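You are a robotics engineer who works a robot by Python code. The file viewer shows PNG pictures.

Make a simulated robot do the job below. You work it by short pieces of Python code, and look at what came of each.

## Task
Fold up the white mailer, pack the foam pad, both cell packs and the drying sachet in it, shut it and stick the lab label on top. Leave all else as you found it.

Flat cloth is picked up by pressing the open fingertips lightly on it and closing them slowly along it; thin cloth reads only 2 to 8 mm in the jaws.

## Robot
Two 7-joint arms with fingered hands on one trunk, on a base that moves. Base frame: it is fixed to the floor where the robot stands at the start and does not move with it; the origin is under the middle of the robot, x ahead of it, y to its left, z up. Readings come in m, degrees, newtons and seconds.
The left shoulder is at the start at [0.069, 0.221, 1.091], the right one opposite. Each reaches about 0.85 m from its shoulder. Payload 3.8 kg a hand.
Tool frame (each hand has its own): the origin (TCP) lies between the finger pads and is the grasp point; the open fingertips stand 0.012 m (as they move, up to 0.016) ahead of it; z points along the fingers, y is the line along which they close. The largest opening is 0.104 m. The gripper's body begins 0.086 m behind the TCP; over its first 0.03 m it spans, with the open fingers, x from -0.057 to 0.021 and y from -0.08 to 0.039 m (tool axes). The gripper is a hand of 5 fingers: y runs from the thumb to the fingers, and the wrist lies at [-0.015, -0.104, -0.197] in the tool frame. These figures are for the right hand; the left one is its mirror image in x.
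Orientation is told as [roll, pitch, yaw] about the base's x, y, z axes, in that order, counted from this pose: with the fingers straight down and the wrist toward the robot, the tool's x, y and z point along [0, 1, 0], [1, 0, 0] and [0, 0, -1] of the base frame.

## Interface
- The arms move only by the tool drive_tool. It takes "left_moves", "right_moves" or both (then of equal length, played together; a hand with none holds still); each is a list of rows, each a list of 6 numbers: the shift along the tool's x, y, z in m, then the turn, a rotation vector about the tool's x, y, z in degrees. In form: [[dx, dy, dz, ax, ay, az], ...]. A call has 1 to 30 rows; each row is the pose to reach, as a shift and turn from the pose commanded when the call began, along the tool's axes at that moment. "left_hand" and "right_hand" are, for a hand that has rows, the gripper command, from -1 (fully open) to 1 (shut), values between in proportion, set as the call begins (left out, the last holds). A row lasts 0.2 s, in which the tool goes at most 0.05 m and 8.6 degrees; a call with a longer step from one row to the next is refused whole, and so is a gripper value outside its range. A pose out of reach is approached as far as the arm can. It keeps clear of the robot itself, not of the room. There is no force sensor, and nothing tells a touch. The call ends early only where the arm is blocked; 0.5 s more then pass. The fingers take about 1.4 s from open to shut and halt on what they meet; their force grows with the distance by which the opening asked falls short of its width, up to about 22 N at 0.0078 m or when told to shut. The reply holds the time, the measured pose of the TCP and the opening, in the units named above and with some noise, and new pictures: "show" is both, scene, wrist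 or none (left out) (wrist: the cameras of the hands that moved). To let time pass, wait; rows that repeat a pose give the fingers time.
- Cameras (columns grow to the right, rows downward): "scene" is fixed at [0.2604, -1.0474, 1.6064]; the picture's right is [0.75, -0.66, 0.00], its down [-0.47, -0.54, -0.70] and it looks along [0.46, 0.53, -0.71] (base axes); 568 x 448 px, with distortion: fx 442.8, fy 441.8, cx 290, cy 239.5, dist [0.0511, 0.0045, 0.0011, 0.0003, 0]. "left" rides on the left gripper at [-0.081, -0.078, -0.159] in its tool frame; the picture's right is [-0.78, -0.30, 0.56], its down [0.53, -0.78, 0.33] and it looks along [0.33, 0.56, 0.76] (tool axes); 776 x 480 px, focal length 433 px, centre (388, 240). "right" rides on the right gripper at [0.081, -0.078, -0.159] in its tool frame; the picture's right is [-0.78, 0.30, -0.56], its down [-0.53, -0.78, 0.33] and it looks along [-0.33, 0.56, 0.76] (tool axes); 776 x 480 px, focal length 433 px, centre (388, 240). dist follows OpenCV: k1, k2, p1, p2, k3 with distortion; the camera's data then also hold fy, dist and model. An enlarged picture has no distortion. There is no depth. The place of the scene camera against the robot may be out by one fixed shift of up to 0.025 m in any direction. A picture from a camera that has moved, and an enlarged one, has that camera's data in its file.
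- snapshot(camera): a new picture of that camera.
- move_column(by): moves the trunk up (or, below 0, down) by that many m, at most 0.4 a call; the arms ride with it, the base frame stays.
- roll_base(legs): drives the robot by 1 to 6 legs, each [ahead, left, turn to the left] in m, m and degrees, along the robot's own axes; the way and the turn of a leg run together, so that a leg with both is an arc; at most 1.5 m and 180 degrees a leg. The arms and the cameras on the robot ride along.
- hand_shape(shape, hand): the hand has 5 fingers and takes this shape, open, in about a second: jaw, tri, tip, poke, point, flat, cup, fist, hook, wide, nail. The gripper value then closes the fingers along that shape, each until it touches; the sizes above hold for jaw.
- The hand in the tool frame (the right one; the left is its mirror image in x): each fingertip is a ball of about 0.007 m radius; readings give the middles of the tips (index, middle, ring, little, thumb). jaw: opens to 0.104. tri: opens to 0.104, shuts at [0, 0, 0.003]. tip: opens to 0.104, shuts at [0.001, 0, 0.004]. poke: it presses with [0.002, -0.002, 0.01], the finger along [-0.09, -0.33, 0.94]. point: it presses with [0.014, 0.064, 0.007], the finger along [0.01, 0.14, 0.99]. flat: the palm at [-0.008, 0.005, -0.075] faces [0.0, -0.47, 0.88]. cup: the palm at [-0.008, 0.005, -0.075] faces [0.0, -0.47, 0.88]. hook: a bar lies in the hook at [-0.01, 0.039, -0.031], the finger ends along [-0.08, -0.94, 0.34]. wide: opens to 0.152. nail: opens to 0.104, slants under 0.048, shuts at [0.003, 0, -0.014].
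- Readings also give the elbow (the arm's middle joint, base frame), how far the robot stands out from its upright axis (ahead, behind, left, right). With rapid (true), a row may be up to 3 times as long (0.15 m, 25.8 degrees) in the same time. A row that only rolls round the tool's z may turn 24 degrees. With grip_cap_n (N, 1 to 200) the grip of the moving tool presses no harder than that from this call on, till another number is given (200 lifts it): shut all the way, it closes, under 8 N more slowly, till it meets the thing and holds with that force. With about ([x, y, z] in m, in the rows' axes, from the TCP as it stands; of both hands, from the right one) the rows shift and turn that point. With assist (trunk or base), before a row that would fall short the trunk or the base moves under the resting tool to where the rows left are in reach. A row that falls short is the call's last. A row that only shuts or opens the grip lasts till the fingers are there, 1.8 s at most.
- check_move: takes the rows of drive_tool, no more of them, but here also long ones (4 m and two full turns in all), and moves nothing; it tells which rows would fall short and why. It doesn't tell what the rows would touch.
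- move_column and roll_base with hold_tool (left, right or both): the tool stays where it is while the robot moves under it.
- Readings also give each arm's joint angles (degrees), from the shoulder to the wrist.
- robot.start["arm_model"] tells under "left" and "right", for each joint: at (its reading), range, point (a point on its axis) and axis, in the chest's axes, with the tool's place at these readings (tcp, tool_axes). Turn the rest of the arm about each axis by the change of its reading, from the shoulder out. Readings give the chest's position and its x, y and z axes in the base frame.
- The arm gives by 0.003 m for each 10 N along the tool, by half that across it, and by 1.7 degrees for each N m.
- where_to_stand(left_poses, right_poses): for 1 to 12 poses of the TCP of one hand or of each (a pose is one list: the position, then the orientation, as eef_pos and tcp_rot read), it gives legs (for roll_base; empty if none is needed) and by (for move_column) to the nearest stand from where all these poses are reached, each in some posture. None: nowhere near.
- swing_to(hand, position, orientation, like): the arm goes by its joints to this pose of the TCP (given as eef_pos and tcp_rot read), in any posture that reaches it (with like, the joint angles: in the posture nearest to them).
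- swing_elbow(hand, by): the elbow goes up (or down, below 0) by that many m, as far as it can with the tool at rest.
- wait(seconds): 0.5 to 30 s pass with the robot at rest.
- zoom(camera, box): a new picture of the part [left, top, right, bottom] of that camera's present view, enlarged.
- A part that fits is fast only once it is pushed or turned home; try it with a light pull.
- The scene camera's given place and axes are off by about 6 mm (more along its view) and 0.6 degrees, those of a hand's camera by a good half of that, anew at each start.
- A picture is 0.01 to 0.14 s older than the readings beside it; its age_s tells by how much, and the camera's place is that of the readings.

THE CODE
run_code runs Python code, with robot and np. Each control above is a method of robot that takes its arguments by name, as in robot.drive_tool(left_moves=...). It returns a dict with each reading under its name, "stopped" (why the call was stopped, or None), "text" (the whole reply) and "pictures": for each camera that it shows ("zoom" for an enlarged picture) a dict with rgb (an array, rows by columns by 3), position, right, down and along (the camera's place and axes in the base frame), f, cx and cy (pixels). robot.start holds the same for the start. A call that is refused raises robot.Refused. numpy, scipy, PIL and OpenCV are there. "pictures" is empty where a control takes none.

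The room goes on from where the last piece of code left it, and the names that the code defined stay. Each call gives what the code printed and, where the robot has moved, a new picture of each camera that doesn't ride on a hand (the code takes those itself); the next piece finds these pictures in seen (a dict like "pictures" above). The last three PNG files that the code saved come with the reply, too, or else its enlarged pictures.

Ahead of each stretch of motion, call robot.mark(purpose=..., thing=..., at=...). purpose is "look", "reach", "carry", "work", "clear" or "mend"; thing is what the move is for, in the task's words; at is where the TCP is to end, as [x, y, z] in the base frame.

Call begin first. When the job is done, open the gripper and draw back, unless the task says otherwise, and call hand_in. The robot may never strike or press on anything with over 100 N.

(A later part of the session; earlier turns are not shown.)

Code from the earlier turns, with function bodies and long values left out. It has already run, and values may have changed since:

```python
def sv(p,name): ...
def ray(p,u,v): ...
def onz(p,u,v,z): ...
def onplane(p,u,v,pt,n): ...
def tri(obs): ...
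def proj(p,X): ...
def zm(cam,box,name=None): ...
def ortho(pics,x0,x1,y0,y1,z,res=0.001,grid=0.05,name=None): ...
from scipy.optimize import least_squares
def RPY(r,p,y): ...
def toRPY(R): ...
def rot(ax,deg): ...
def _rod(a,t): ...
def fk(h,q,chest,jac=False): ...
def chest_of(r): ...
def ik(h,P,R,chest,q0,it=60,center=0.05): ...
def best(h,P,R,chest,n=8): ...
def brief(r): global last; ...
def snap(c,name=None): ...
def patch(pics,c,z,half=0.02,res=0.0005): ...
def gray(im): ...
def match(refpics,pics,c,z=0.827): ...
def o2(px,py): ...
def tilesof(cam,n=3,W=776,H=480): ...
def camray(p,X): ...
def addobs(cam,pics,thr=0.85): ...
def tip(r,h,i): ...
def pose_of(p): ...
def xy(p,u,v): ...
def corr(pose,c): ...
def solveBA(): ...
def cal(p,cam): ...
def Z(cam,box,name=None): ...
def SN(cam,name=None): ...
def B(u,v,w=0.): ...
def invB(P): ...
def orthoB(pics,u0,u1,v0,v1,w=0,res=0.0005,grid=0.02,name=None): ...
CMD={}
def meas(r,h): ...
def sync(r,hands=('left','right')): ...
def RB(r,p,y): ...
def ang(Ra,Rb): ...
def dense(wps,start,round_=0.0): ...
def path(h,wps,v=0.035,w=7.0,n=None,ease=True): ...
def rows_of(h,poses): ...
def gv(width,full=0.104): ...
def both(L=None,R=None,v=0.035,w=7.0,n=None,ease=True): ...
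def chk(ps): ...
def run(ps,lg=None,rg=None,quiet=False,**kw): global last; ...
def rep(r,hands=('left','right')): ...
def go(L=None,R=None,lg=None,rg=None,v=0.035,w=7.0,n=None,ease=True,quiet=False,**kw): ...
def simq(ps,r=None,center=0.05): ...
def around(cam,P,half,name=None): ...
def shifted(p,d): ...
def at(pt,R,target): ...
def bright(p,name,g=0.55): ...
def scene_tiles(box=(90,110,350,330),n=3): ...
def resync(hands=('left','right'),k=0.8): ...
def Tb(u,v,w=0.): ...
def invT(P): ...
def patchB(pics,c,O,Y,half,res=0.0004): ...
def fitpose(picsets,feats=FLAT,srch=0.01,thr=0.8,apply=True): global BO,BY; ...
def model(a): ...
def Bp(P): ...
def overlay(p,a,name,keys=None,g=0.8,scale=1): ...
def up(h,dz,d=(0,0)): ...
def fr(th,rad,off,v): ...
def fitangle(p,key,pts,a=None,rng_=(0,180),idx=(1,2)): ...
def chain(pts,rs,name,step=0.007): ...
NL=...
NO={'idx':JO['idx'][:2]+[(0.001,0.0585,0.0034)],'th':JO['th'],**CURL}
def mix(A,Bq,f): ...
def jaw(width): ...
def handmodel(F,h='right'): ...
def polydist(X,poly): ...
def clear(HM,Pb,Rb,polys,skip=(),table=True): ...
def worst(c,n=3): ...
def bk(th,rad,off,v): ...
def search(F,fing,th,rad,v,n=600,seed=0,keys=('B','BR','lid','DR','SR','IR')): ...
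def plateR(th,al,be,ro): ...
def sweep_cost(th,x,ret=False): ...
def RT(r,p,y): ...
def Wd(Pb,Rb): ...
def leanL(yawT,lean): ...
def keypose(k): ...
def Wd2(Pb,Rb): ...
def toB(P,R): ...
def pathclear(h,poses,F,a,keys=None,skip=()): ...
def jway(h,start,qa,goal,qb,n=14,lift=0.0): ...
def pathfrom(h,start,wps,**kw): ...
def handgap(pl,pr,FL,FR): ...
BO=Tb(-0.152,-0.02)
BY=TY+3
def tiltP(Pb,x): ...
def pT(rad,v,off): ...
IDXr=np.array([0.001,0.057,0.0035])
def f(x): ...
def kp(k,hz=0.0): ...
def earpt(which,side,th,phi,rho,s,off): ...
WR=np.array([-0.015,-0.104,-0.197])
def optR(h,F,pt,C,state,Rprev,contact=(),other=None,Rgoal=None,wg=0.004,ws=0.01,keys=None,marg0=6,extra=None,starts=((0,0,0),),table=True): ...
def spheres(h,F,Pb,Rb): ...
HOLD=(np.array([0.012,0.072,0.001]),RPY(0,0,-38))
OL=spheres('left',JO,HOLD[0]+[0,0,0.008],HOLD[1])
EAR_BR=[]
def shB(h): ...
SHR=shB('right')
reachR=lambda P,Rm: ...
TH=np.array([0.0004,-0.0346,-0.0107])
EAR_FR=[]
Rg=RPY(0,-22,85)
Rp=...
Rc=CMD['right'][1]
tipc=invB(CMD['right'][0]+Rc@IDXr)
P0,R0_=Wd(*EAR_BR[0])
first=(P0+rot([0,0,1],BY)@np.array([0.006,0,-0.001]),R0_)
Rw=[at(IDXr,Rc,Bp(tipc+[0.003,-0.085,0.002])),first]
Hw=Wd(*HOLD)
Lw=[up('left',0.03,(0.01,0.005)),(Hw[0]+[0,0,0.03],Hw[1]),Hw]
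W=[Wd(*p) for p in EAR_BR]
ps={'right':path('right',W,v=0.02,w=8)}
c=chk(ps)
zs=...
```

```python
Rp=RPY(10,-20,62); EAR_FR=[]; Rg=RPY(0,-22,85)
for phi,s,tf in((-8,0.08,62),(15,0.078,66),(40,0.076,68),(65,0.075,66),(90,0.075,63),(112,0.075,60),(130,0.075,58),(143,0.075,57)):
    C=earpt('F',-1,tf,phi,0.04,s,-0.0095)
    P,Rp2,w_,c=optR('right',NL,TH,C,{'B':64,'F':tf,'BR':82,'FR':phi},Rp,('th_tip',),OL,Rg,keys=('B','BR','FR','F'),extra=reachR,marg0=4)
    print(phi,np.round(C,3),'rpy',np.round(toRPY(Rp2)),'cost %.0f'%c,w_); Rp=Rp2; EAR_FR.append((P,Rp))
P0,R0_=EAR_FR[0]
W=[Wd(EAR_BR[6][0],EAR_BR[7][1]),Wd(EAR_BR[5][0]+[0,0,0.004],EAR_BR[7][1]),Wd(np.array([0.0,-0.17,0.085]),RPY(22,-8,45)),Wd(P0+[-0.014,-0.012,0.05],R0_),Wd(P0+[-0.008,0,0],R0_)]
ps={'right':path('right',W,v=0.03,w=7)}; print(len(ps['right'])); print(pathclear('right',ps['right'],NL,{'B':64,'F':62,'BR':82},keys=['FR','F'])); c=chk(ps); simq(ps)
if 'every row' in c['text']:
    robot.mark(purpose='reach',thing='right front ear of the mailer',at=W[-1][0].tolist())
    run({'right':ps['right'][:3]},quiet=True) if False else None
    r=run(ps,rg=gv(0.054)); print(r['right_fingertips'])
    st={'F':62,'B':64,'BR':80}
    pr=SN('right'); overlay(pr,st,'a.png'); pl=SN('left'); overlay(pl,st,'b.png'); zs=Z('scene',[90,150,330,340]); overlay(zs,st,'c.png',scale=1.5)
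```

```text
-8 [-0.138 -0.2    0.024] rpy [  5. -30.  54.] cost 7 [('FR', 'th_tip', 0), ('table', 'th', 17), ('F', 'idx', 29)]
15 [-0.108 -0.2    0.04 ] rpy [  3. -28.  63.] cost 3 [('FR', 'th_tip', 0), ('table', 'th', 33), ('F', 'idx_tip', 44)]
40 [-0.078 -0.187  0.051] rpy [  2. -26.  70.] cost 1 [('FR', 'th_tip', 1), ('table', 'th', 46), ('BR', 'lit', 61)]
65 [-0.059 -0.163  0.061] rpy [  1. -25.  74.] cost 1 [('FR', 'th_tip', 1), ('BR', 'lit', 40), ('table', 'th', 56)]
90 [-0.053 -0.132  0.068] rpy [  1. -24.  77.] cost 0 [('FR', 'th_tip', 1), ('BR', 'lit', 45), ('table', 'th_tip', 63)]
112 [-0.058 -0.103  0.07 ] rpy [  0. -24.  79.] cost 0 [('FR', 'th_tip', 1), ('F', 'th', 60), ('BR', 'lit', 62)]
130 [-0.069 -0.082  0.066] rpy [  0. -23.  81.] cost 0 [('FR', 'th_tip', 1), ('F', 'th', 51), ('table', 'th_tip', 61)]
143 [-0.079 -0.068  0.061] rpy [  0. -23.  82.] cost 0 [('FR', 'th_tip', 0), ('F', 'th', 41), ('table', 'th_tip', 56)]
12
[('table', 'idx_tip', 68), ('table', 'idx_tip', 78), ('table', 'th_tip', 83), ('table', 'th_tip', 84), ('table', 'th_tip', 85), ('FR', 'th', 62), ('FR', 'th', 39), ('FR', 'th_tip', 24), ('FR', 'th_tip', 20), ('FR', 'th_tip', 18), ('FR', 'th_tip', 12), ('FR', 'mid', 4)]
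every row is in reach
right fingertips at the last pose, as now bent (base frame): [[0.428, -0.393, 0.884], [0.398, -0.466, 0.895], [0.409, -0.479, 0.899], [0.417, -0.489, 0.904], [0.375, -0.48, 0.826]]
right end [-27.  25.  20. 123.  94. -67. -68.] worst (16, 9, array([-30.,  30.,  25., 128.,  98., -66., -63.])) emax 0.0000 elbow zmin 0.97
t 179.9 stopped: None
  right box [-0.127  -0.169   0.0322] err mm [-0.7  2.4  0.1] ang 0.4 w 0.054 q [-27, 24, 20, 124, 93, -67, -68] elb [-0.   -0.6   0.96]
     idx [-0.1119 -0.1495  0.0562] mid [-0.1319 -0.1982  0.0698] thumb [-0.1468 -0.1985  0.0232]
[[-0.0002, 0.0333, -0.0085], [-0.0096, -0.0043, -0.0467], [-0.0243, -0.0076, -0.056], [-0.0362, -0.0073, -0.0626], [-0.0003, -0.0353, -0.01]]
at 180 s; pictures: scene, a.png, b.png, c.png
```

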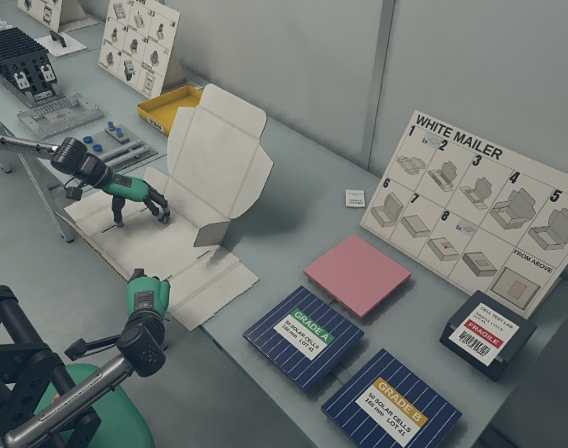

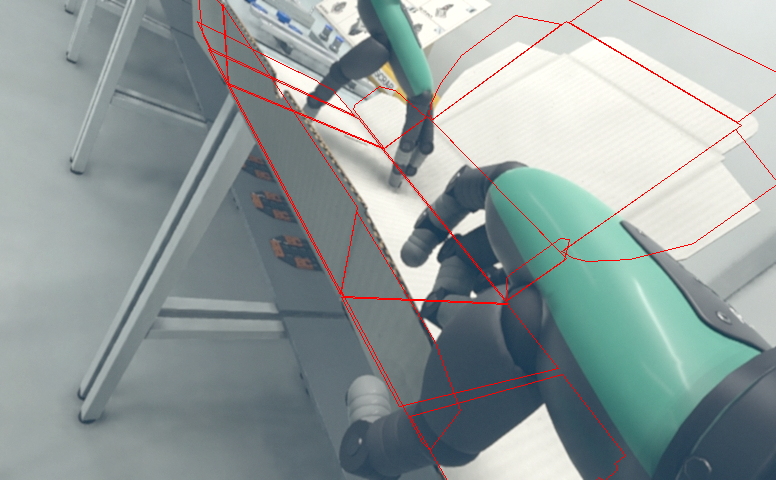

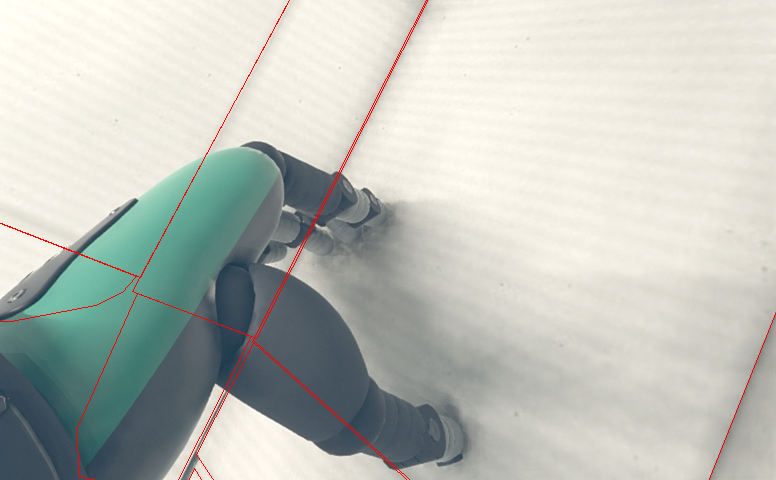

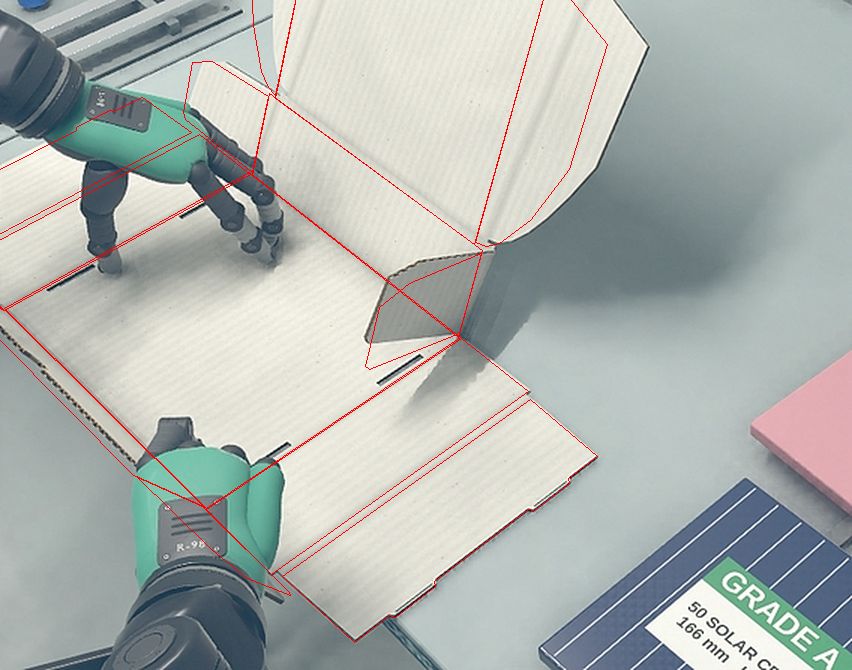

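```python
print('back wall',fitangle(zs,'DR',[(646/1.5,46/1.5)],a={},rng_=(0,1)) if False else '')
def fitstate(obs,st,free,pose=False):
    global BO,BY
    O,Y=BO.copy(),BY
    def f(x):
        a=dict(st); a.update(dict(zip(free,x))); m=model(a); O2,Y2=(O+rot([0,0,1],Y)@np.array([x[-3],x[-2],0])/1000,Y+x[-1]) if pose else (O,Y); out=[]
        for p,uv,k,i in obs:
            X=O2+rot([0,0,1],Y2)@m[k][i]; out+=list((proj(p,X)[0]-np.array(uv))/p['f']*np.linalg.norm(p['position']-X)*1000)
        return np.array(out)
    s_=least_squares(f,[st.get(k,0) for k in free]+([0,0,0] if pose else []),loss='soft_l1'); a=dict(st); a.update({k:round(float(v),1) for k,v in zip(free,s_.x)})
    if pose: BO=O+rot([0,0,1],Y)@np.array([s_.x[-3],s_.x[-2],0])/1000; BY=Y+s_.x[-1]; print('pose change',s_.x[-3:])
    print(a,'res',np.round(s_.fun,1)); return a
k=1.5
ST=fitstate([(zs,(647/k,46/k),'DR',5),(zs,(598/k,166/k),'DR',4),(zs,(388/k,278/k),'BR',3),(zs,(365/k,338/k),'BR',2)],{'F':62,'B':58,'BR':85},['B','BR'])
Rp=EAR_FR[0][1]; W=[]
for phi,s,tf in((-4,0.08,64),(18,0.078,70),(42,0.076,74),(66,0.075,74),(90,0.075,73),(110,0.075,71),(124,0.075,69),(132,0.075,68)):
    C=earpt('F',-1,tf,phi,0.036,s,-0.0095)
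    P,Rp,w_,c=optR('right',NL,TH,C,{**ST,'F':tf,'FR':phi},Rp,('th_tip',),OL,Rg,keys=('B','BR','FR','F'),extra=reachR,marg0=4); W.append(Wd(P,Rp))
ps={'right':path('right',W,v=0.02,w=7)}; print(len(ps['right'])); c=chk(ps)
if 'every row' in c['text']:
    robot.mark(purpose='work',thing='right front ear of the mailer',at=W[-1][0].tolist())
    r=run(ps); WF=W
    st={**ST,'F':68,'FR':130}
    pr=SN('right'); overlay(pr,st,'a.png'); zs=Z('scene',[90,150,330,340]); overlay(zs,st,'c.png',scale=1.5)
```

```text
back wall 
{'F': 62, 'B': 54.5, 'BR': 84.6} res [ 0.6  1.2 -1.4  2.2  0.1  0.3 -0.3  0. ]
12
every row is in reach
right fingertips at the last pose, as now bent (base frame): [[0.468, -0.276, 0.904], [0.474, -0.326, 0.925], [0.489, -0.334, 0.932], [0.5, -0.337, 0.937], [0.464, -0.34, 0.879]]
t 182.8 stopped: None
  right box [-0.0508 -0.0424  0.0573] err mm [ 1.5  1.3 -1.4] ang 0.6 w 0.0539 q [12, 29, -14, 111, 83, -76, -59] elb [ 0.18 -0.6   0.95]
     idx [-0.047  -0.0151  0.0779] mid [-0.0445 -0.0652  0.0989] thumb [-0.0551 -0.0777  0.0533]
at 184 s; pictures: scene, a.png, c.png
```

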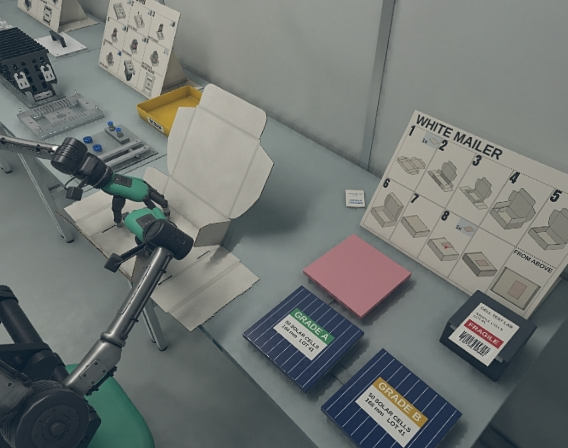

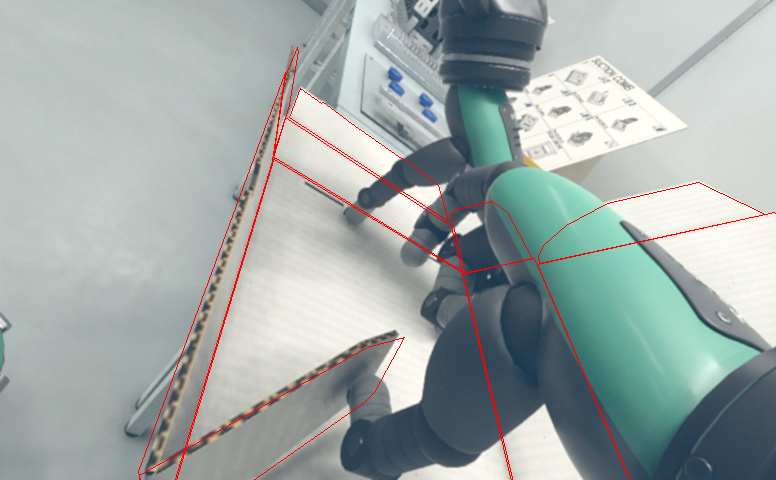

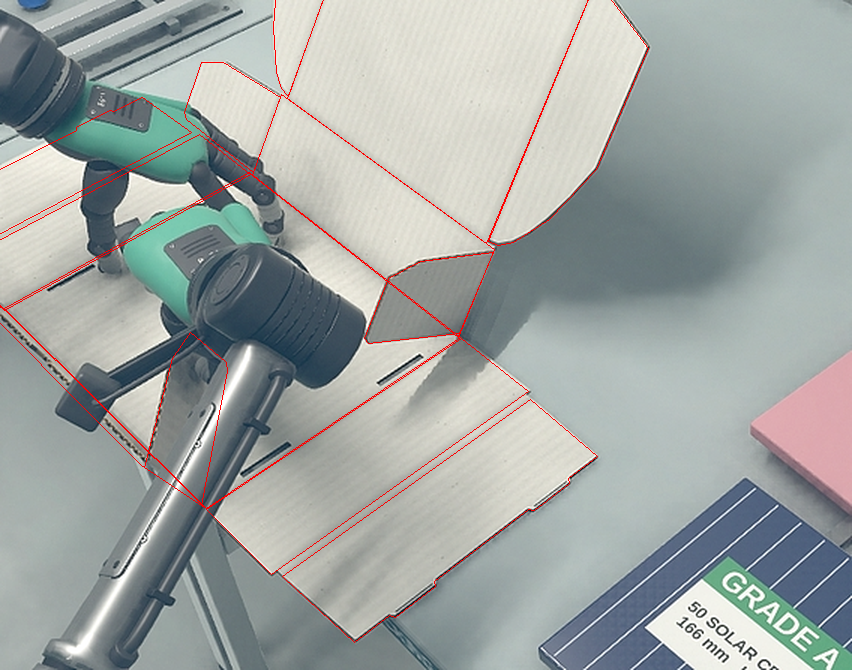

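```python
def sidept(side,t0,psi,r,off,u=0.0):
    a0,a1,a2=np.radians([t0,t0+psi/2,t0+psi]); d=lambda a:np.array([0,side*np.cos(a),np.sin(a)]); n=lambda a:np.array([0,-side*np.sin(a),np.cos(a)])
    return np.array([u,side*.125,-.0015])+0.0695*d(a0)+0.006*d(a1)+r*d(a2)+off*n(a2)
from scipy.optimize import brentq
ST.update({'F':71,'FR':74})
def xpose(h,side,t0,psi,r,u,yaw,st,press=0.0,pitch=None):
    S='R' if side<0 else 'L'; HM=handmodel(NL,h); th=TH*[(1 if h=='right' else -1),1,1]; C=sidept(side,t0,psi,r,-0.0095,u); m=model({**st,'S'+S:t0,'I'+S:psi}); A,nm=HM; sel=np.char.startswith(nm,'idx')
    a0=np.radians(t0); n0=np.array([0,-side*np.sin(a0),np.cos(a0)])
    def gap(p):
        Rm=RPY(0,p,yaw); X=C-Rm@th+A[sel,:3]@Rm.T; return ((X-m['S'+S][0])@n0-A[sel,3]-0.0015).min()+press
    p=brentq(gap,-40,70) if pitch is None else pitch; Rm=RPY(0,p,yaw); P=C-Rm@th
    return P,Rm,p,worst(clear(HM,P,Rm,{k:v for k,v in m.items() if k!='base'},skip=[('I'+S,'th_tip'),('S'+S,'idx')]),3),P+Rm@(np.array(NL['idx'][-1])*[(1 if h=='right' else -1),1,1])
for u in(-0.03,-0.012):
    print('u',u)
    for t0,psi,r,pit in((0,0,0.056,-25),(10,3,0.056,-20),(22,6,0.056,-5),(33,6,0.056,None),(25,25,0.056,None),(15,48,0.056,None),(8,68,0.056,None),(5,82,0.056,None)):
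        P,Rm,p,w_,ix=xpose('right',-1,t0,psi,r,u,90,ST,0.001,pit); print('  ',t0,psi,'pitch %.0f'%p,'thumb',np.round(P+Rm@TH,3),'idx',np.round(ix,3),w_)
```

```text
u -0.03
   0 0 pitch -25 thumb [-0.03  -0.256 -0.011] idx [-0.031 -0.194  0.016] [('table', 'th', -16), ('IR', 'th', -1), ('SR', 'mid', 26)]
   10 3 pitch -20 thumb [-0.03  -0.256  0.015] idx [-0.031 -0.191  0.037] [('IR', 'th', 0), ('table', 'th_tip', 10), ('FR', 'idx', 22)]
   22 6 pitch -5 thumb [-0.03  -0.249  0.045] idx [-0.031 -0.18   0.049] [('IR', 'th', 0), ('FR', 'idx', 4), ('SR', 'mid', 34)]
   33 6 pitch 23 thumb [-0.03  -0.238  0.068] idx [-0.031 -0.175  0.04 ] [('FR', 'idx', -10), ('IR', 'th', -3), ('SR', 'mid', 17)]
   25 25 pitch 31 thumb [-0.03  -0.236  0.068] idx [-0.031 -0.178  0.032] [('FR', 'idx', -9), ('IR', 'th', -3), ('SR', 'mid', 17)]
   15 48 pitch 39 thumb [-0.03  -0.231  0.066] idx [-0.031 -0.178  0.021] [('FR', 'idx', -9), ('IR', 'th', -2), ('table', 'idx', 12)]
   8 68 pitch 43 thumb [-0.03  -0.221  0.064] idx [-0.031 -0.172  0.016] [('FR', 'mid', -10), ('IR', 'th', 0), ('table', 'idx', 6)]
   5 82 pitch 45 thumb [-0.03  -0.211  0.064] idx [-0.031 -0.163  0.015] [('FR', 'mid', -9), ('IR', 'th', 2), ('BR', 'lit', 2)]
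u -0.012
   0 0 pitch -25 thumb [-0.012 -0.256 -0.011] idx [-0.013 -0.194  0.016] [('table', 'th', -16), ('IR', 'th', -1), ('FR', 'idx', 25)]
   10 3 pitch -20 thumb [-0.012 -0.256  0.015] idx [-0.013 -0.191  0.037] [('IR', 'th', 0), ('table', 'th_tip', 10), ('FR', 'idx', 21)]
   22 6 pitch -5 thumb [-0.012 -0.249  0.045] idx [-0.013 -0.18   0.049] [('IR', 'th', 0), ('FR', 'idx', 6), ('SR', 'mid', 34)]
   33 6 pitch 23 thumb [-0.012 -0.238  0.068] idx [-0.013 -0.175  0.04 ] [('FR', 'idx', -7), ('IR', 'th', -3), ('SR', 'mid', 17)]
   25 25 pitch 31 thumb [-0.012 -0.236  0.068] idx [-0.013 -0.178  0.032] [('FR', 'idx', -10), ('IR', 'th', -3), ('BR', 'lit', 15)]
   15 48 pitch 39 thumb [-0.012 -0.231  0.066] idx [-0.013 -0.178  0.021] [('FR', 'idx', -7), ('IR', 'th', -2), ('BR', 'lit', 3)]
   8 68 pitch 43 thumb [-0.012 -0.221  0.064] idx [-0.013 -0.172  0.016] [('BR', 'lit', -7), ('IR', 'th', 0), ('FR', 'idx', 1)]
   5 82 pitch 45 thumb [-0.012 -0.211  0.064] idx [-0.013 -0.163  0.015] [('BR', 'lit', -8), ('IR', 'th', 2), ('table', 'idx', 4)]
at 184 s; pictures: none, as the robot has not moved
```

```python
Rq=RB(0,-25,82)
W=[WF[5],at(TH,Rq,B(-0.05,-0.17,0.06)),at(TH,Rq,B(-0.08,-0.27,0.035)),at(TH,Rq,B(-0.089,-0.287,0.012)),at(TH,Rq,B(-0.089,-0.285,-0.014)),at(TH,Rq,B(-0.088,-0.257,-0.014))]
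a=path('right',W[:4],v=0.035); b=pathfrom('right',a[-1],W[4:],v=0.014); ps={'right':a+b}; print(len(a),len(b)); c=chk(ps); simq(ps)
XP=[(10,3,-20),(22,6,-5),(33,6,None),(25,25,None),(15,48,None),(8,68,None),(5,82,None)]
WX=[Wd(*xpose('right',-1,t0,psi,0.056,-0.015,90,ST,0.002,pit)[:2]) for t0,psi,pit in XP]
simq({'right':ps['right']+pathfrom('right',b[-1],WX,v=0.015,w=7)})
if 'every row' in c['text']:
    robot.mark(purpose='reach',thing='right side flap of the mailer',at=W[-1][0].tolist())
    r=run(ps)
    pr=SN('right'); overlay(pr,ST,'a.png'); zs=Z('scene',[90,150,330,340]); overlay(zs,ST,'c.png',scale=1.5)
```

```text
8 5
every row is in reach
right fingertips at the last pose, as now bent (base frame): [[0.45, -0.457, 0.838], [0.456, -0.508, 0.857], [0.471, -0.515, 0.863], [0.482, -0.519, 0.869], [0.446, -0.519, 0.81]]
right end [ -1.  46.  -2.  94. 108. -79. -90.] worst (32, 7, array([ -2.,  50.,   2.,  93., 112., -83., -89.])) emax 0.0000 elbow zmin 0.96
right end [ 75.  45. -88. 101.  69. -88. -35.] worst (27, 30, array([ 75.,  45., -88., 101.,  69., -88., -35.])) emax 0.0000 elbow zmin 0.96
t 187.3 stopped: None
  right box [-0.0822 -0.2213 -0.0096] err mm [ 0.5  0.2 -0.5] ang 0.5 w 0.054 q [-1, 37, 6, 94, 99, -87, -87] elb [ 0.12 -0.64  0.96]
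     idx [-0.0781 -0.1949  0.0121] mid [-0.0762 -0.2459  0.031 ] thumb [-0.087  -0.2575 -0.0143]
at 188 s; pictures: scene, a.png, c.png
```

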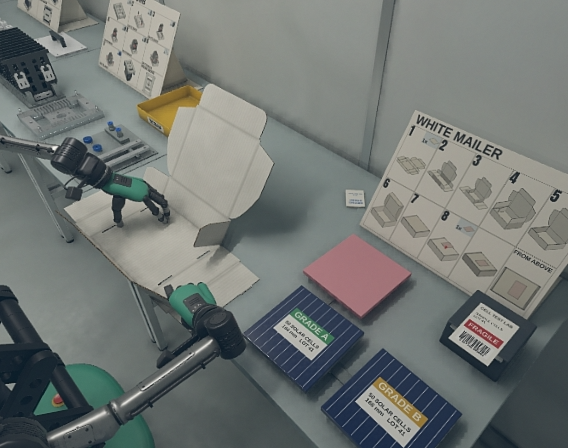

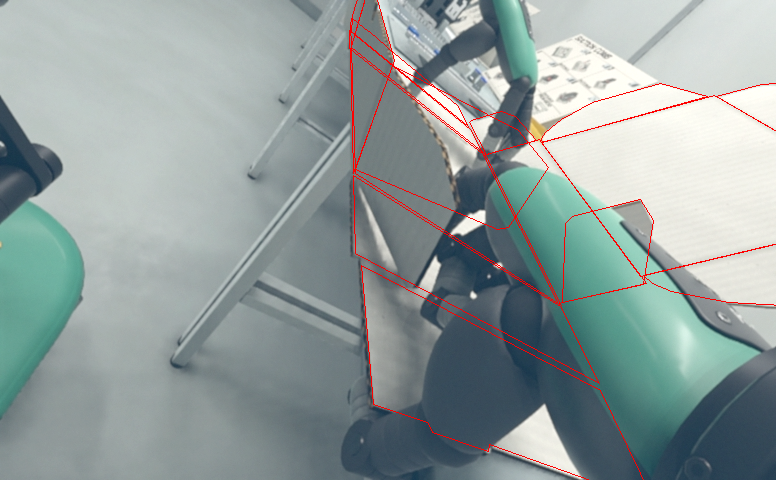

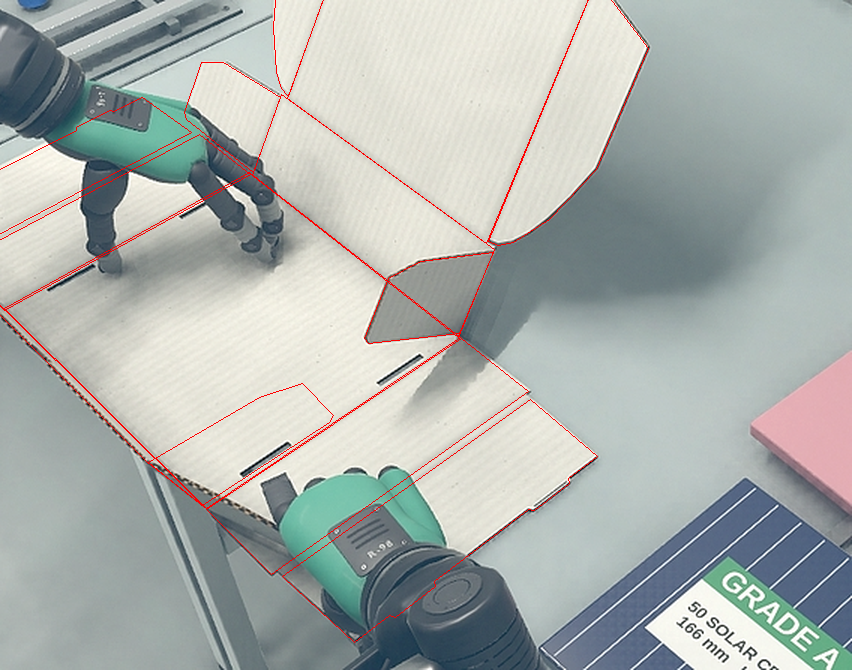

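```python
print('F',fitangle(zs,'F',[(40/1.5,350/1.5),(120/1.5,435/1.5)],rng_=(30,100)))
ST=fitstate([(pr,(416,287),'FR',2),(pr,(456,208),'FR',3),(pr,(399,86),'FR',5)],ST,['F','FR'])
overlay(pr,ST,'a.png')
```

```text
F (np.float64(1.2615123466515523), np.float64(71.0))
{'F': 73.4, 'B': 54.5, 'BR': 84.6, 'FR': 13.4} res [ -1.8   0.8   1.1   1.8  -0.8 -10.3]
at 188 s; pictures: a.png
```

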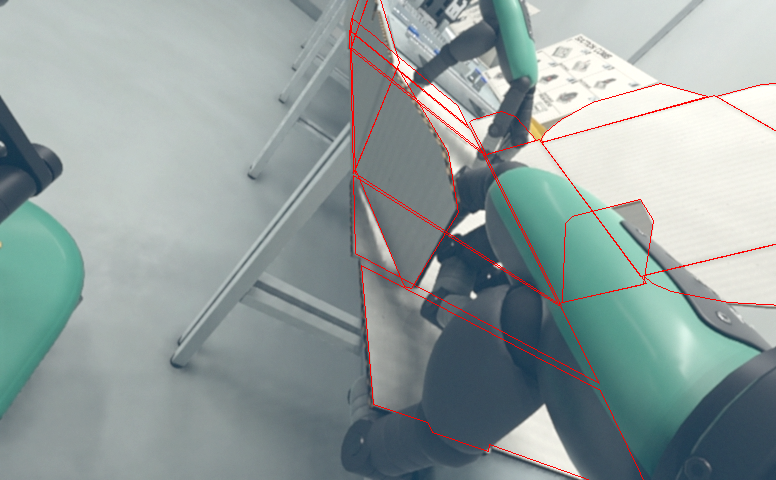

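```python
W=[at(TH,Rq,B(-0.089,-0.282,-0.013)),at(TH,Rq,B(-0.092,-0.28,0.02)),at(TH,RB(0,-25,76),B(-0.108,-0.235,0.055))]
for phi,s,tf in((18,0.08,73),(42,0.077,75),(66,0.075,76),(90,0.075,75),(110,0.075,73),(126,0.075,71),(138,0.075,70)):
    W.append(at(TH,RB(0,-24,72+phi*0.08),Bp(earpt('F',-1,tf,phi,0.037,s,-0.0095))))
a=path('right',W[:2],v=0.018); b=pathfrom('right',a[-1],W[2:],v=0.024)
e=invB(W[-1][0]+W[-1][1]@TH)
W2=[at(TH,Rq,Bp(e+[0.012,-0.015,0.03])),at(TH,Rq,Bp(e+[0.012,-0.03,0.065])),at(TH,Rq,B(-0.08,-0.275,0.095)),at(TH,Rq,B(-0.089,-0.29,0.012))]
c_=pathfrom('right',b[-1],W2,v=0.04); d_=pathfrom('right',c_[-1],[at(TH,Rq,B(-0.089,-0.286,-0.014)),at(TH,Rq,B(-0.088,-0.257,-0.014))],v=0.014)
print(len(a+b),len(c_+d_),pathclear('right',c_+d_,NL,{**ST,'FR':68},keys=['FR','BR','F']))
ps={'right':a+b}; c=chk(ps); simq({'right':a+b+c_+d_})
if 'every row' in c['text']:
    robot.mark(purpose='mend',thing='right front ear of the mailer',at=b[-1][0].tolist())
    r=run(ps); overlay(SN('right'),{**ST,'FR':138},'b.png')
    robot.mark(purpose='reach',thing='right side flap of the mailer',at=d_[-1][0].tolist())
    r=run({'right':c_+d_}); ST['FR']=75
    pr=SN('right'); overlay(pr,ST,'a.png'); zs=Z('scene',[90,150,330,340]); overlay(zs,ST,'c.png',scale=1.5)
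```

```text
17 16 [('FR', 'th', 30), ('FR', 'th', 30), ('FR', 'th', 34), ('FR', 'th', 27), ('FR', 'th_tip', 33), ('FR', 'idx_tip', 46), ('FR', 'idx_tip', 52), ('FR', 'idx', 69), ('table', 'th', 57), ('table', 'th', 30), ('table', 'th', 7), ('table', 'th', -2), ('table', 'th', -14), ('table', 'th', -19), ('table', 'th', -19), ('table', 'th', -19)]
every row is in reach
right fingertips at the last pose, as now bent (base frame): [[0.464, -0.271, 0.903], [0.47, -0.321, 0.923], [0.486, -0.328, 0.93], [0.496, -0.332, 0.935], [0.46, -0.334, 0.877]]
right end [ -1.  46.  -2.  94. 108. -79. -90.] worst (30, 0, array([ -1.,  42.,   4.,  92., 104., -85., -89.])) emax 0.0000 elbow zmin 0.98
t 194.5 stopped: None
  right box [-0.0538 -0.0368  0.0572] err mm [1.8 0.7 0.1] ang 0.2 w 0.0541 q [11, 28, -14, 111, 83, -76, -60] elb [ 0.17 -0.59  0.95]
     idx [-0.0503 -0.01    0.0784] mid [-0.0471 -0.0605  0.0982] thumb [-0.0578 -0.0731  0.0531]
t 198.7 stopped: None
  right box [-0.0813 -0.2207 -0.0078] err mm [1.3 0.9 1.3] ang 0.4 w 0.0541 q [0, 35, 7, 94, 98, -89, -87] elb [ 0.13 -0.64  0.96]
     idx [-0.0775 -0.1943  0.014 ] mid [-0.0754 -0.2453  0.0328] thumb [-0.086  -0.2568 -0.0126]
at 200 s; pictures: scene, b.png, a.png, c.png
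```

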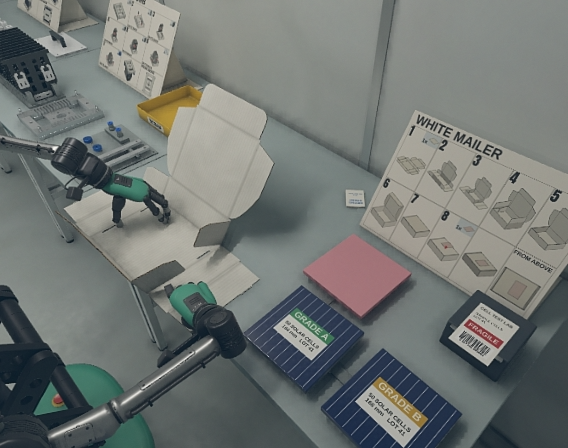

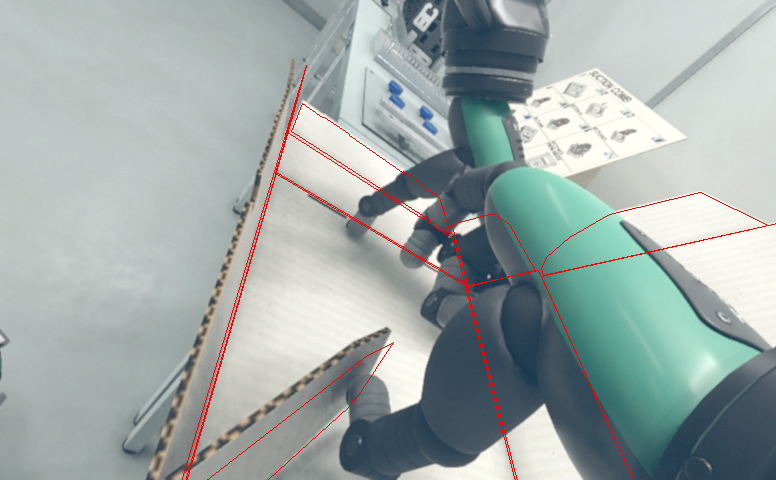

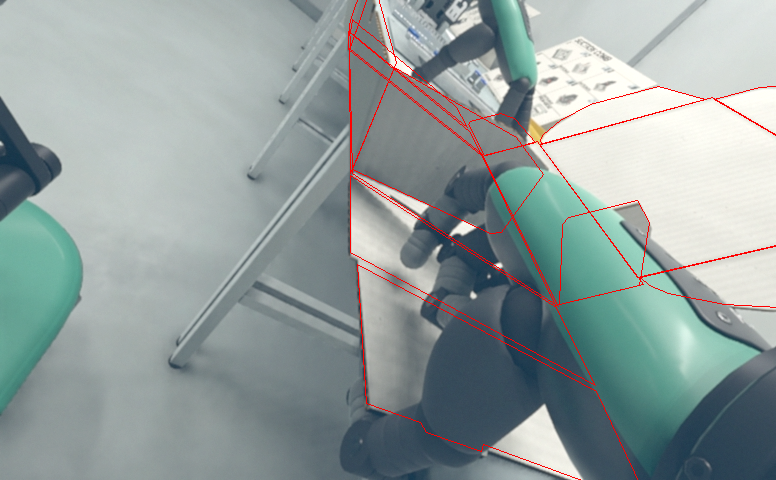

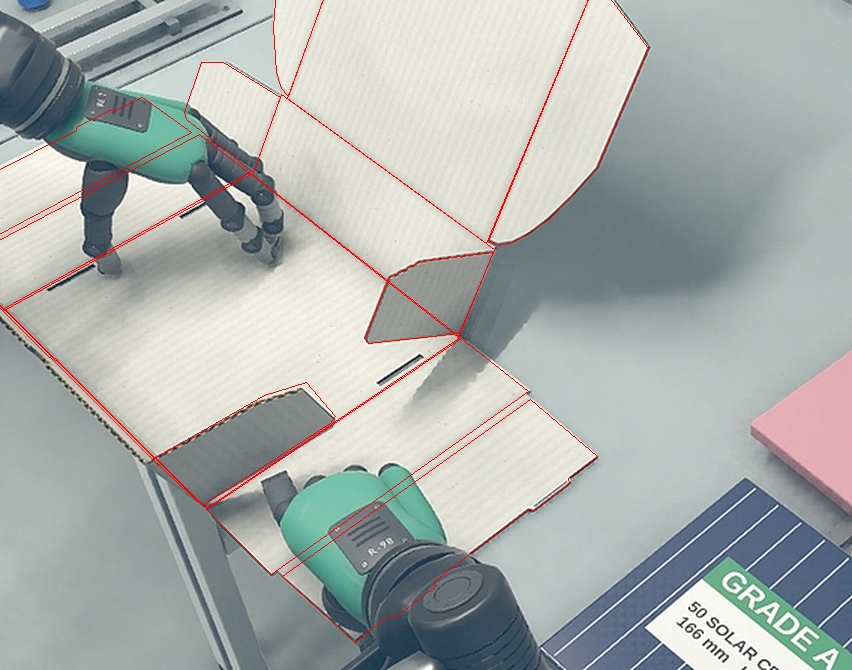

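```python
ST.update({'F':70,'FR':72})
W=[at(TH,RB(0,-25,83),Bp(sidept(-1,8,2,0.056,-0.0095,-0.087))),at(TH,RB(0,-18,86),Bp(sidept(-1,16,5,0.056,-0.0095,-0.05))),at(TH,RB(0,-5,90),Bp(sidept(-1,26,6,0.056,-0.0095,-0.02))),at(TH,RB(0,12,90),Bp(sidept(-1,35,6,0.056,-0.0095,-0.015)))]
ps={'right':path('right',W,v=0.014,w=6)}; print(len(ps['right'])); c=chk(ps)
if 'every row' in c['text']:
    robot.mark(purpose='work',thing='right side flap of the mailer',at=WX[-1][0].tolist())
    r=run(ps); print(r['right_fingertips']); st={**ST,'SR':35,'IR':6}
    pr=SN('right'); overlay(pr,st,'a.png'); zs=Z('scene',[90,150,330,340]); overlay(zs,st,'c.png',scale=1.5)
```

```text
12
every row is in reach
right fingertips at the last pose, as now bent (base frame): [[0.512, -0.426, 0.88], [0.523, -0.454, 0.926], [0.539, -0.454, 0.935], [0.55, -0.453, 0.941], [0.517, -0.493, 0.897]]
t 204.0 stopped: None
  right box [-0.0147 -0.2033  0.0544] err mm [-0.1  0.3  0.5] ang 0.7 w 0.0544 q [30, 41, -21, 102, 71, -98, -62] elb [ 0.24 -0.64  1.01]
     idx [-0.0142 -0.1689  0.0556] mid [-0.0053 -0.1975  0.101 ] thumb [-0.0156 -0.2333  0.0729]
[[-0.0002, 0.0333, -0.0085], [-0.0096, -0.0043, -0.0467], [-0.0243, -0.0076, -0.056], [-0.0362, -0.0073, -0.0626], [0.0006, -0.0333, -0.0116]]
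at 205 s; pictures: scene, a.png, c.png
```

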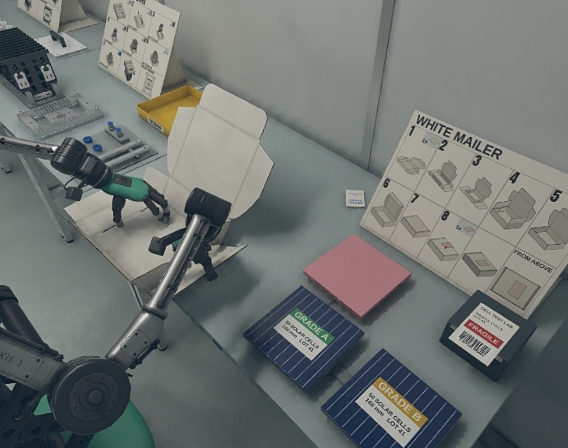

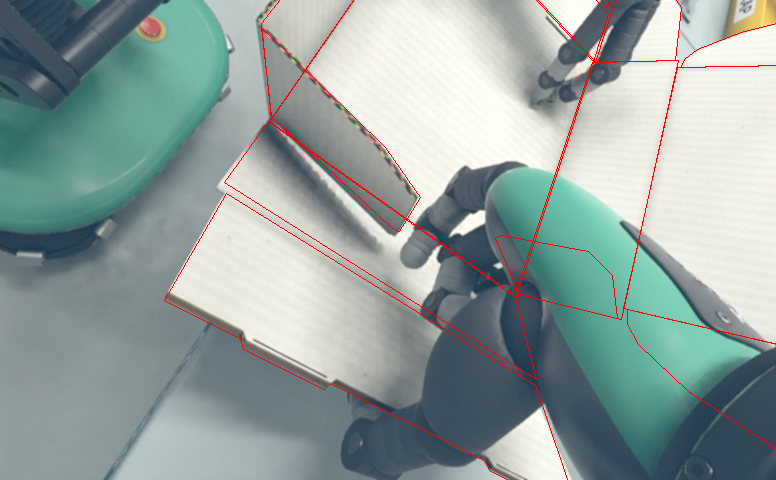

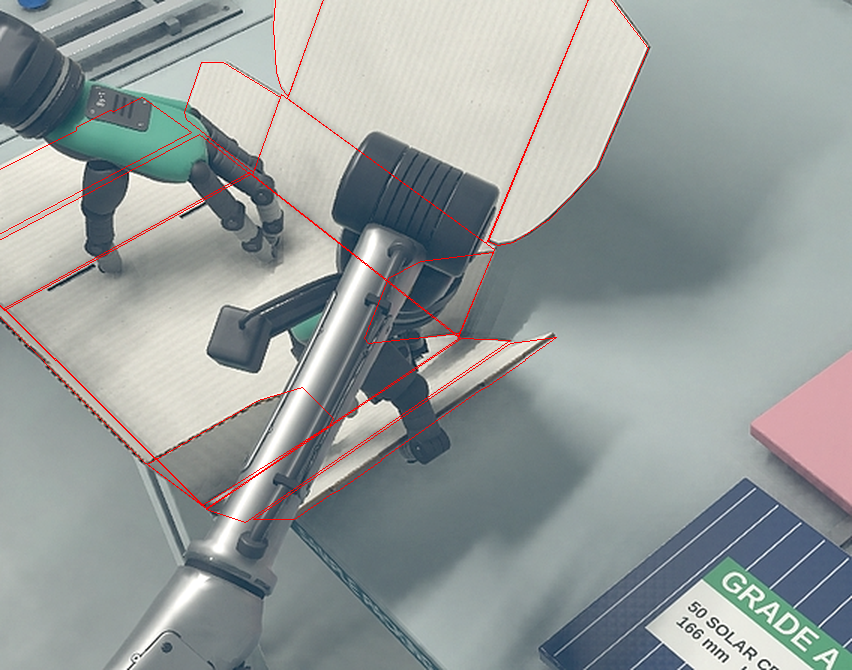

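```python
WX=[Wd(*xpose('right',-1,t0,psi,0.056,-0.012,90,ST,0.003,None)[:2]) for t0,psi in((33,8),(25,25),(15,48),(8,68),(5,82))]
ps={'right':path('right',WX,v=0.008,w=4)}; print(len(ps['right'])); c=chk(ps)
if 'every row' in c['text']:
    r=run(ps); print(r['right_fingertips']); st={**ST,'SR':8,'IR':75}
    pr=SN('right'); overlay(pr,st,'a.png'); zs=Z('scene',[130,200,290,326]); overlay(zs,st,'c.png',scale=1.5); bright(around('right',B(-0.085,-0.2,0.02),130),'b.png',0.7)
```

```text
12
every row is in reach
right fingertips at the last pose, as now bent (base frame): [[0.515, -0.422, 0.838], [0.524, -0.42, 0.892], [0.54, -0.414, 0.9], [0.55, -0.41, 0.905], [0.518, -0.469, 0.889]]
t 210.1 stopped: None
  right box [-0.0106 -0.1952  0.033 ] err mm [ 1.  -0.3  1.2] ang 0.6 w 0.0543 q [45, 35, -48, 100, 44, -108, -48] elb [ 0.29 -0.61  1.02]
     idx [-0.0106 -0.1649  0.0132] mid [-0.0011 -0.1641  0.0682] thumb [-0.0115 -0.213   0.0658]
[[0.0004, 0.0352, -0.0085], [-0.0096, -0.0043, -0.0467], [-0.0243, -0.0076, -0.056], [-0.0362, -0.0073, -0.0626], [0.0006, -0.0361, -0.0094]]
at 212 s; pictures: scene, a.png, c.png, b.png
```

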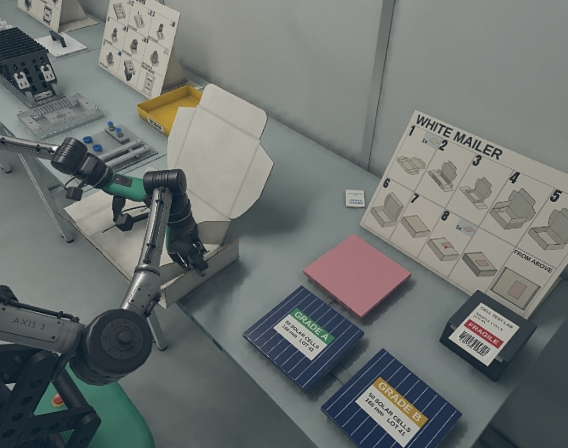

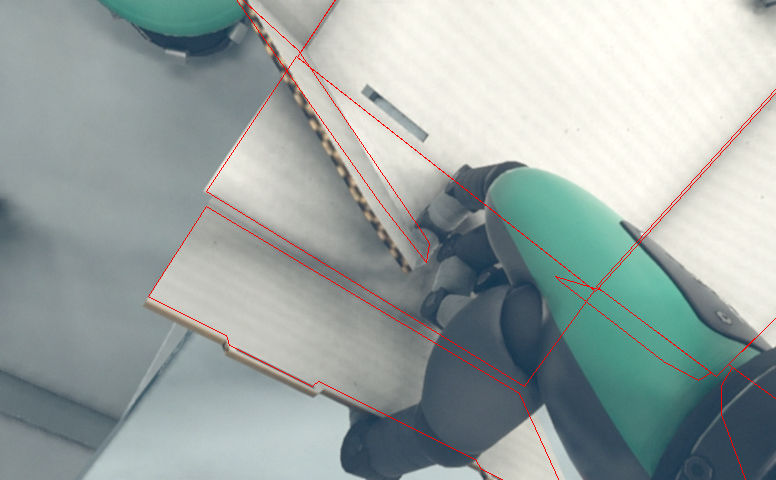

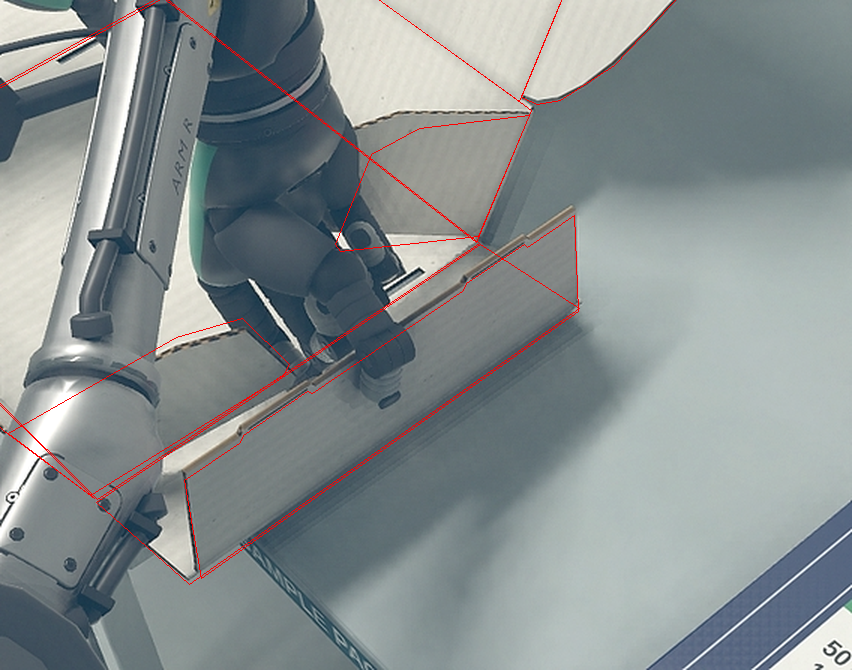

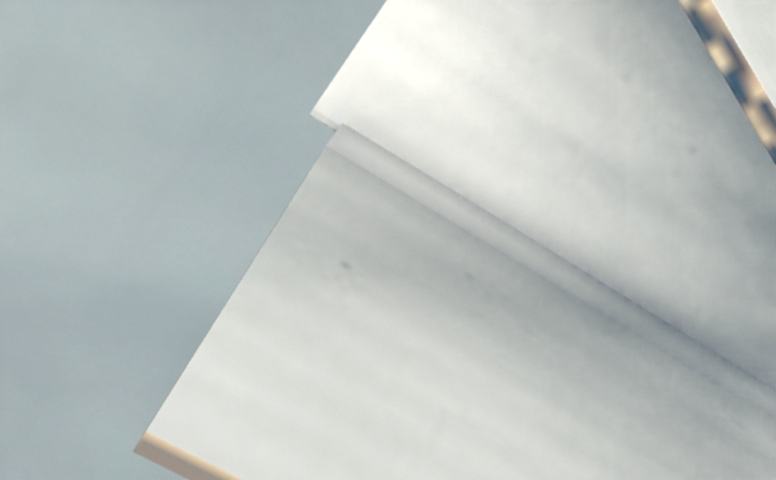

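```python
MIR=np.array([-1,1,1.])
def twopt(h,F,Ct,Ci,roll,fing='idx'):
    s=MIR if h=='left' else np.ones(3); t=np.array(F['th'][-1])*s; i=np.array(F[fing][-1])*s
    a=(i-t)/np.linalg.norm(i-t); b=(Ci-Ct)/np.linalg.norm(Ci-Ct)
    def fr_(a,z): z=z-a*(a@z); z/=np.linalg.norm(z); return np.c_[a,z,np.cross(a,z)]
    Rm=rot(b,roll)@fr_(b,np.array([0,0,-1.]))@fr_(a,np.array([0,0,1.])).T
    return Ct-Rm@t,Rm
def widthfor(d): return float(np.clip((d-0.0155)/(0.118-0.0155)*0.104,0,0.104))
for Ct in(np.array([0.028,0.10,0.007]),np.array([0.028,0.115,0.007]),np.array([0.032,0.085,0.007])):
  for roll in(-45,-58,-70):
    o=[]
    for th in(55,72,90):
        Ci=bk(th,0.056,-0.009,0.112); wd=widthfor(np.linalg.norm(Ci-Ct)); F=jaw(wd); P,Rm=twopt('left',F,Ct,Ci,roll)
        c=clear(handmodel(F,'left'),P,Rm,{k:p for k,p in model({**ST,'B':th}).items() if k in('B','BL','lid','DL','FL','F')},skip=[('B','idx_tip')])
        A,nm=handmodel(F,'left'); X=P+A[:,:3]@Rm.T; tb=(X[:,2]-A[:,3])[~np.char.startswith(nm,'th')].min(); c.pop('table')
        o.append((round(wd*1000),worst(c,2),round(tb*1000)))
    print(Ct,roll,np.round(P+Rm@(WR*MIR),2),o)
```

```text
[0.028 0.1   0.007] -45 [-0.11  0.23  0.09] [(104, [('BL', 'ring', -10), ('B', 'idx', -7)], 11), (94, [('BL', 'ring', -10), ('B', 'idx', -6)], 22), (82, [('BL', 'ring', -9), ('B', 'idx', -8)], 28)]
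[0.028 0.1   0.007] -58 [-0.09  0.26  0.06] [(104, [('BL', 'mid', -10), ('B', 'idx', -6)], 2), (94, [('BL', 'ring', -8), ('B', 'idx', -6)], 13), (82, [('BL', 'lit', -9), ('B', 'idx', -7)], 16)]
[0.028 0.1   0.007] -70 [-0.08  0.28  0.03] [(104, [('BL', 'lit', -10), ('B', 'idx', -5)], -6), (94, [('BL', 'lit', -10), ('B', 'idx', -5)], -6), (82, [('BL', 'ring', -11), ('B', 'idx', -5)], -17)]
[0.028 0.115 0.007] -45 [-0.08  0.27  0.09] [(104, [('BL', 'ring', -10), ('B', 'idx', -6)], 11), (94, [('BL', 'ring', -8), ('B', 'idx', -7)], 22), (81, [('BL', 'idx', -9), ('B', 'idx', -8)], 28)]
[0.028 0.115 0.007] -58 [-0.06  0.29  0.06] [(104, [('BL', 'ring', -11), ('B', 'idx', -5)], 2), (94, [('BL', 'lit', -9), ('B', 'idx', -6)], 13), (81, [('BL', 'ring', -10), ('B', 'idx', -5)], 15)]
[0.028 0.115 0.007] -70 [-0.04  0.31  0.03] [(104, [('BL', 'lit', -11), ('B', 'idx', -4)], -6), (94, [('BL', 'mid', -10), ('B', 'idx', -4)], -6), (81, [('BL', 'lit', -10), ('B', 'idx', -3)], -18)]
[0.032 0.085 0.007] -45 [-0.13  0.19  0.09] [(103, [('BL', 'mid', -8), ('B', 'idx', -8)], 11), (93, [('BL', 'ring', -10), ('B', 'idx', -7)], 22), (81, [('FL', 'wrist_tip', -11), ('BL', 'lit_tip', -7)], 28)]
[0.032 0.085 0.007] -58 [-0.12  0.22  0.06] [(103, [('BL', 'lit', -10), ('B', 'idx', -7)], 2), (93, [('FL', 'wrist_tip', -10), ('BL', 'mid', -9)], 13), (81, [('FL', 'wrist_tip', -33), ('BL', 'lit', -9)], 16)]
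[0.032 0.085 0.007] -70 [-0.11  0.24  0.03] [(103, [('BL', 'lit', -10), ('B', 'idx', -6)], -6), (93, [('BL', 'mid', -9), ('FL', 'wrist_tip', -7)], -7), (81, [('FL', 'wrist_tip', -26), ('BL', 'ring', -10)], -18)]
at 212 s; pictures: none, as the robot has not moved
```

```python
def nailF(width): return mix(NL,NO,(width-0.054)/0.05)
def nwidth(d): return float(np.clip(0.054+(d-0.069)/(0.1175-0.069)*0.05,0.054,0.104))
for Ct in(np.array([0.026,0.125,0.007]),np.array([0.028,0.15,0.007])):
 for vi in(0.14,0.15):
  for roll in(0,-15,-30):
    o=[]
    for th,rho,off in((55,0.050,-0.014),(72,0.049,-0.014),(90,0.048,-0.014)):
        Ci=bk(th,rho,off,vi); wd=nwidth(np.linalg.norm(Ci-Ct)); F=nailF(wd); P,Rm=twopt('left',F,Ct,Ci,roll)
        c=clear(handmodel(F,'left'),P,Rm,{k:p for k,p in model({**ST,'B':th}).items() if k in('B','BL','lid','DL','FL','F')}); c.pop('table')
        o.append((round(wd*1000),worst(c,2)))
    print(Ct[:2],vi,roll,np.round(P+Rm@(WR*MIR),2),o)
```

```text
[0.026 0.125] 0.14 0 [-0.1   0.12  0.16] [(104, [('BL', 'idx', -6), ('B', 'idx', 2)]), (97, [('BL', 'idx', -7), ('DL', 'idx', 0)]), (85, [('DL', 'idx', -10), ('BL', 'idx', -2)])]
[0.026 0.125] 0.14 -15 [-0.11  0.17  0.15] [(104, [('BL', 'idx', -5), ('B', 'idx', 7)]), (97, [('BL', 'idx', -7), ('DL', 'idx', 4)]), (85, [('DL', 'idx', -7), ('BL', 'idx', -2)])]
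[0.026 0.125] 0.14 -30 [-0.11  0.21  0.13] [(104, [('BL', 'idx', -5), ('B', 'idx', 10)]), (97, [('BL', 'idx', -7), ('DL', 'idx', 9)]), (85, [('BL', 'idx', -3), ('DL', 'idx', 2)])]
[0.026 0.125] 0.15 0 [-0.1   0.1   0.16] [(104, [('BL', 'idx', -6), ('B', 'idx', 11)]), (98, [('BL', 'idx', -7), ('DL', 'idx', 4)]), (87, [('DL', 'idx', -8), ('BL', 'idx', -2)])]
[0.026 0.125] 0.15 -15 [-0.11  0.15  0.15] [(104, [('BL', 'idx', -6), ('B', 'idx', 15)]), (98, [('BL', 'idx', -8), ('DL', 'idx', 9)]), (87, [('BL', 'idx', -3), ('DL', 'idx', 0)])]
[0.026 0.125] 0.15 -30 [-0.11  0.2   0.13] [(104, [('BL', 'idx', -6), ('B', 'idx', 19)]), (98, [('BL', 'idx', -8), ('DL', 'idx', 15)]), (87, [('BL', 'idx', -4), ('DL', 'idx', 8)])]
[0.028 0.15 ] 0.14 0 [-0.1   0.18  0.16] [(103, [('BL', 'idx', -7), ('B', 'idx', 4)]), (94, [('BL', 'idx', -7), ('DL', 'idx', 2)]), (82, [('DL', 'idx', -10), ('BL', 'idx', -2)])]
[0.028 0.15 ] 0.14 -15 [-0.09  0.23  0.15] [(103, [('BL', 'idx', -7), ('B', 'idx', 9)]), (94, [('BL', 'idx', -7), ('DL', 'idx', 5)]), (82, [('DL', 'idx', -4), ('BL', 'mid', -4)])]
[0.028 0.15 ] 0.14 -30 [-0.08  0.27  0.13] [(103, [('BL', 'idx', -8), ('B', 'idx', 12)]), (94, [('BL', 'idx', -8), ('DL', 'idx', 10)]), (82, [('BL', 'mid', -7), ('DL', 'idx', 4)])]
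[0.028 0.15 ] 0.15 0 [-0.1   0.16  0.16] [(103, [('BL', 'idx', -8), ('DL', 'idx', 13)]), (94, [('BL', 'idx', -8), ('DL', 'idx', 5)]), (82, [('DL', 'idx', -5), ('BL', 'idx', -1)])]
[0.028 0.15 ] 0.15 -15 [-0.1   0.21  0.15] [(103, [('BL', 'idx', -7), ('DL', 'idx', 16)]), (94, [('BL', 'idx', -7), ('DL', 'idx', 10)]), (82, [('BL', 'mid', -2), ('DL', 'idx', 2)])]
[0.028 0.15 ] 0.15 -30 [-0.09  0.26  0.13] [(103, [('BL', 'idx', -7), ('DL', 'idx', 20)]), (94, [('BL', 'idx', -8), ('DL', 'idx', 16)]), (82, [('BL', 'mid', -4), ('DL', 'idx', 11)])]
at 212 s; pictures: none, as the robot has not moved
```

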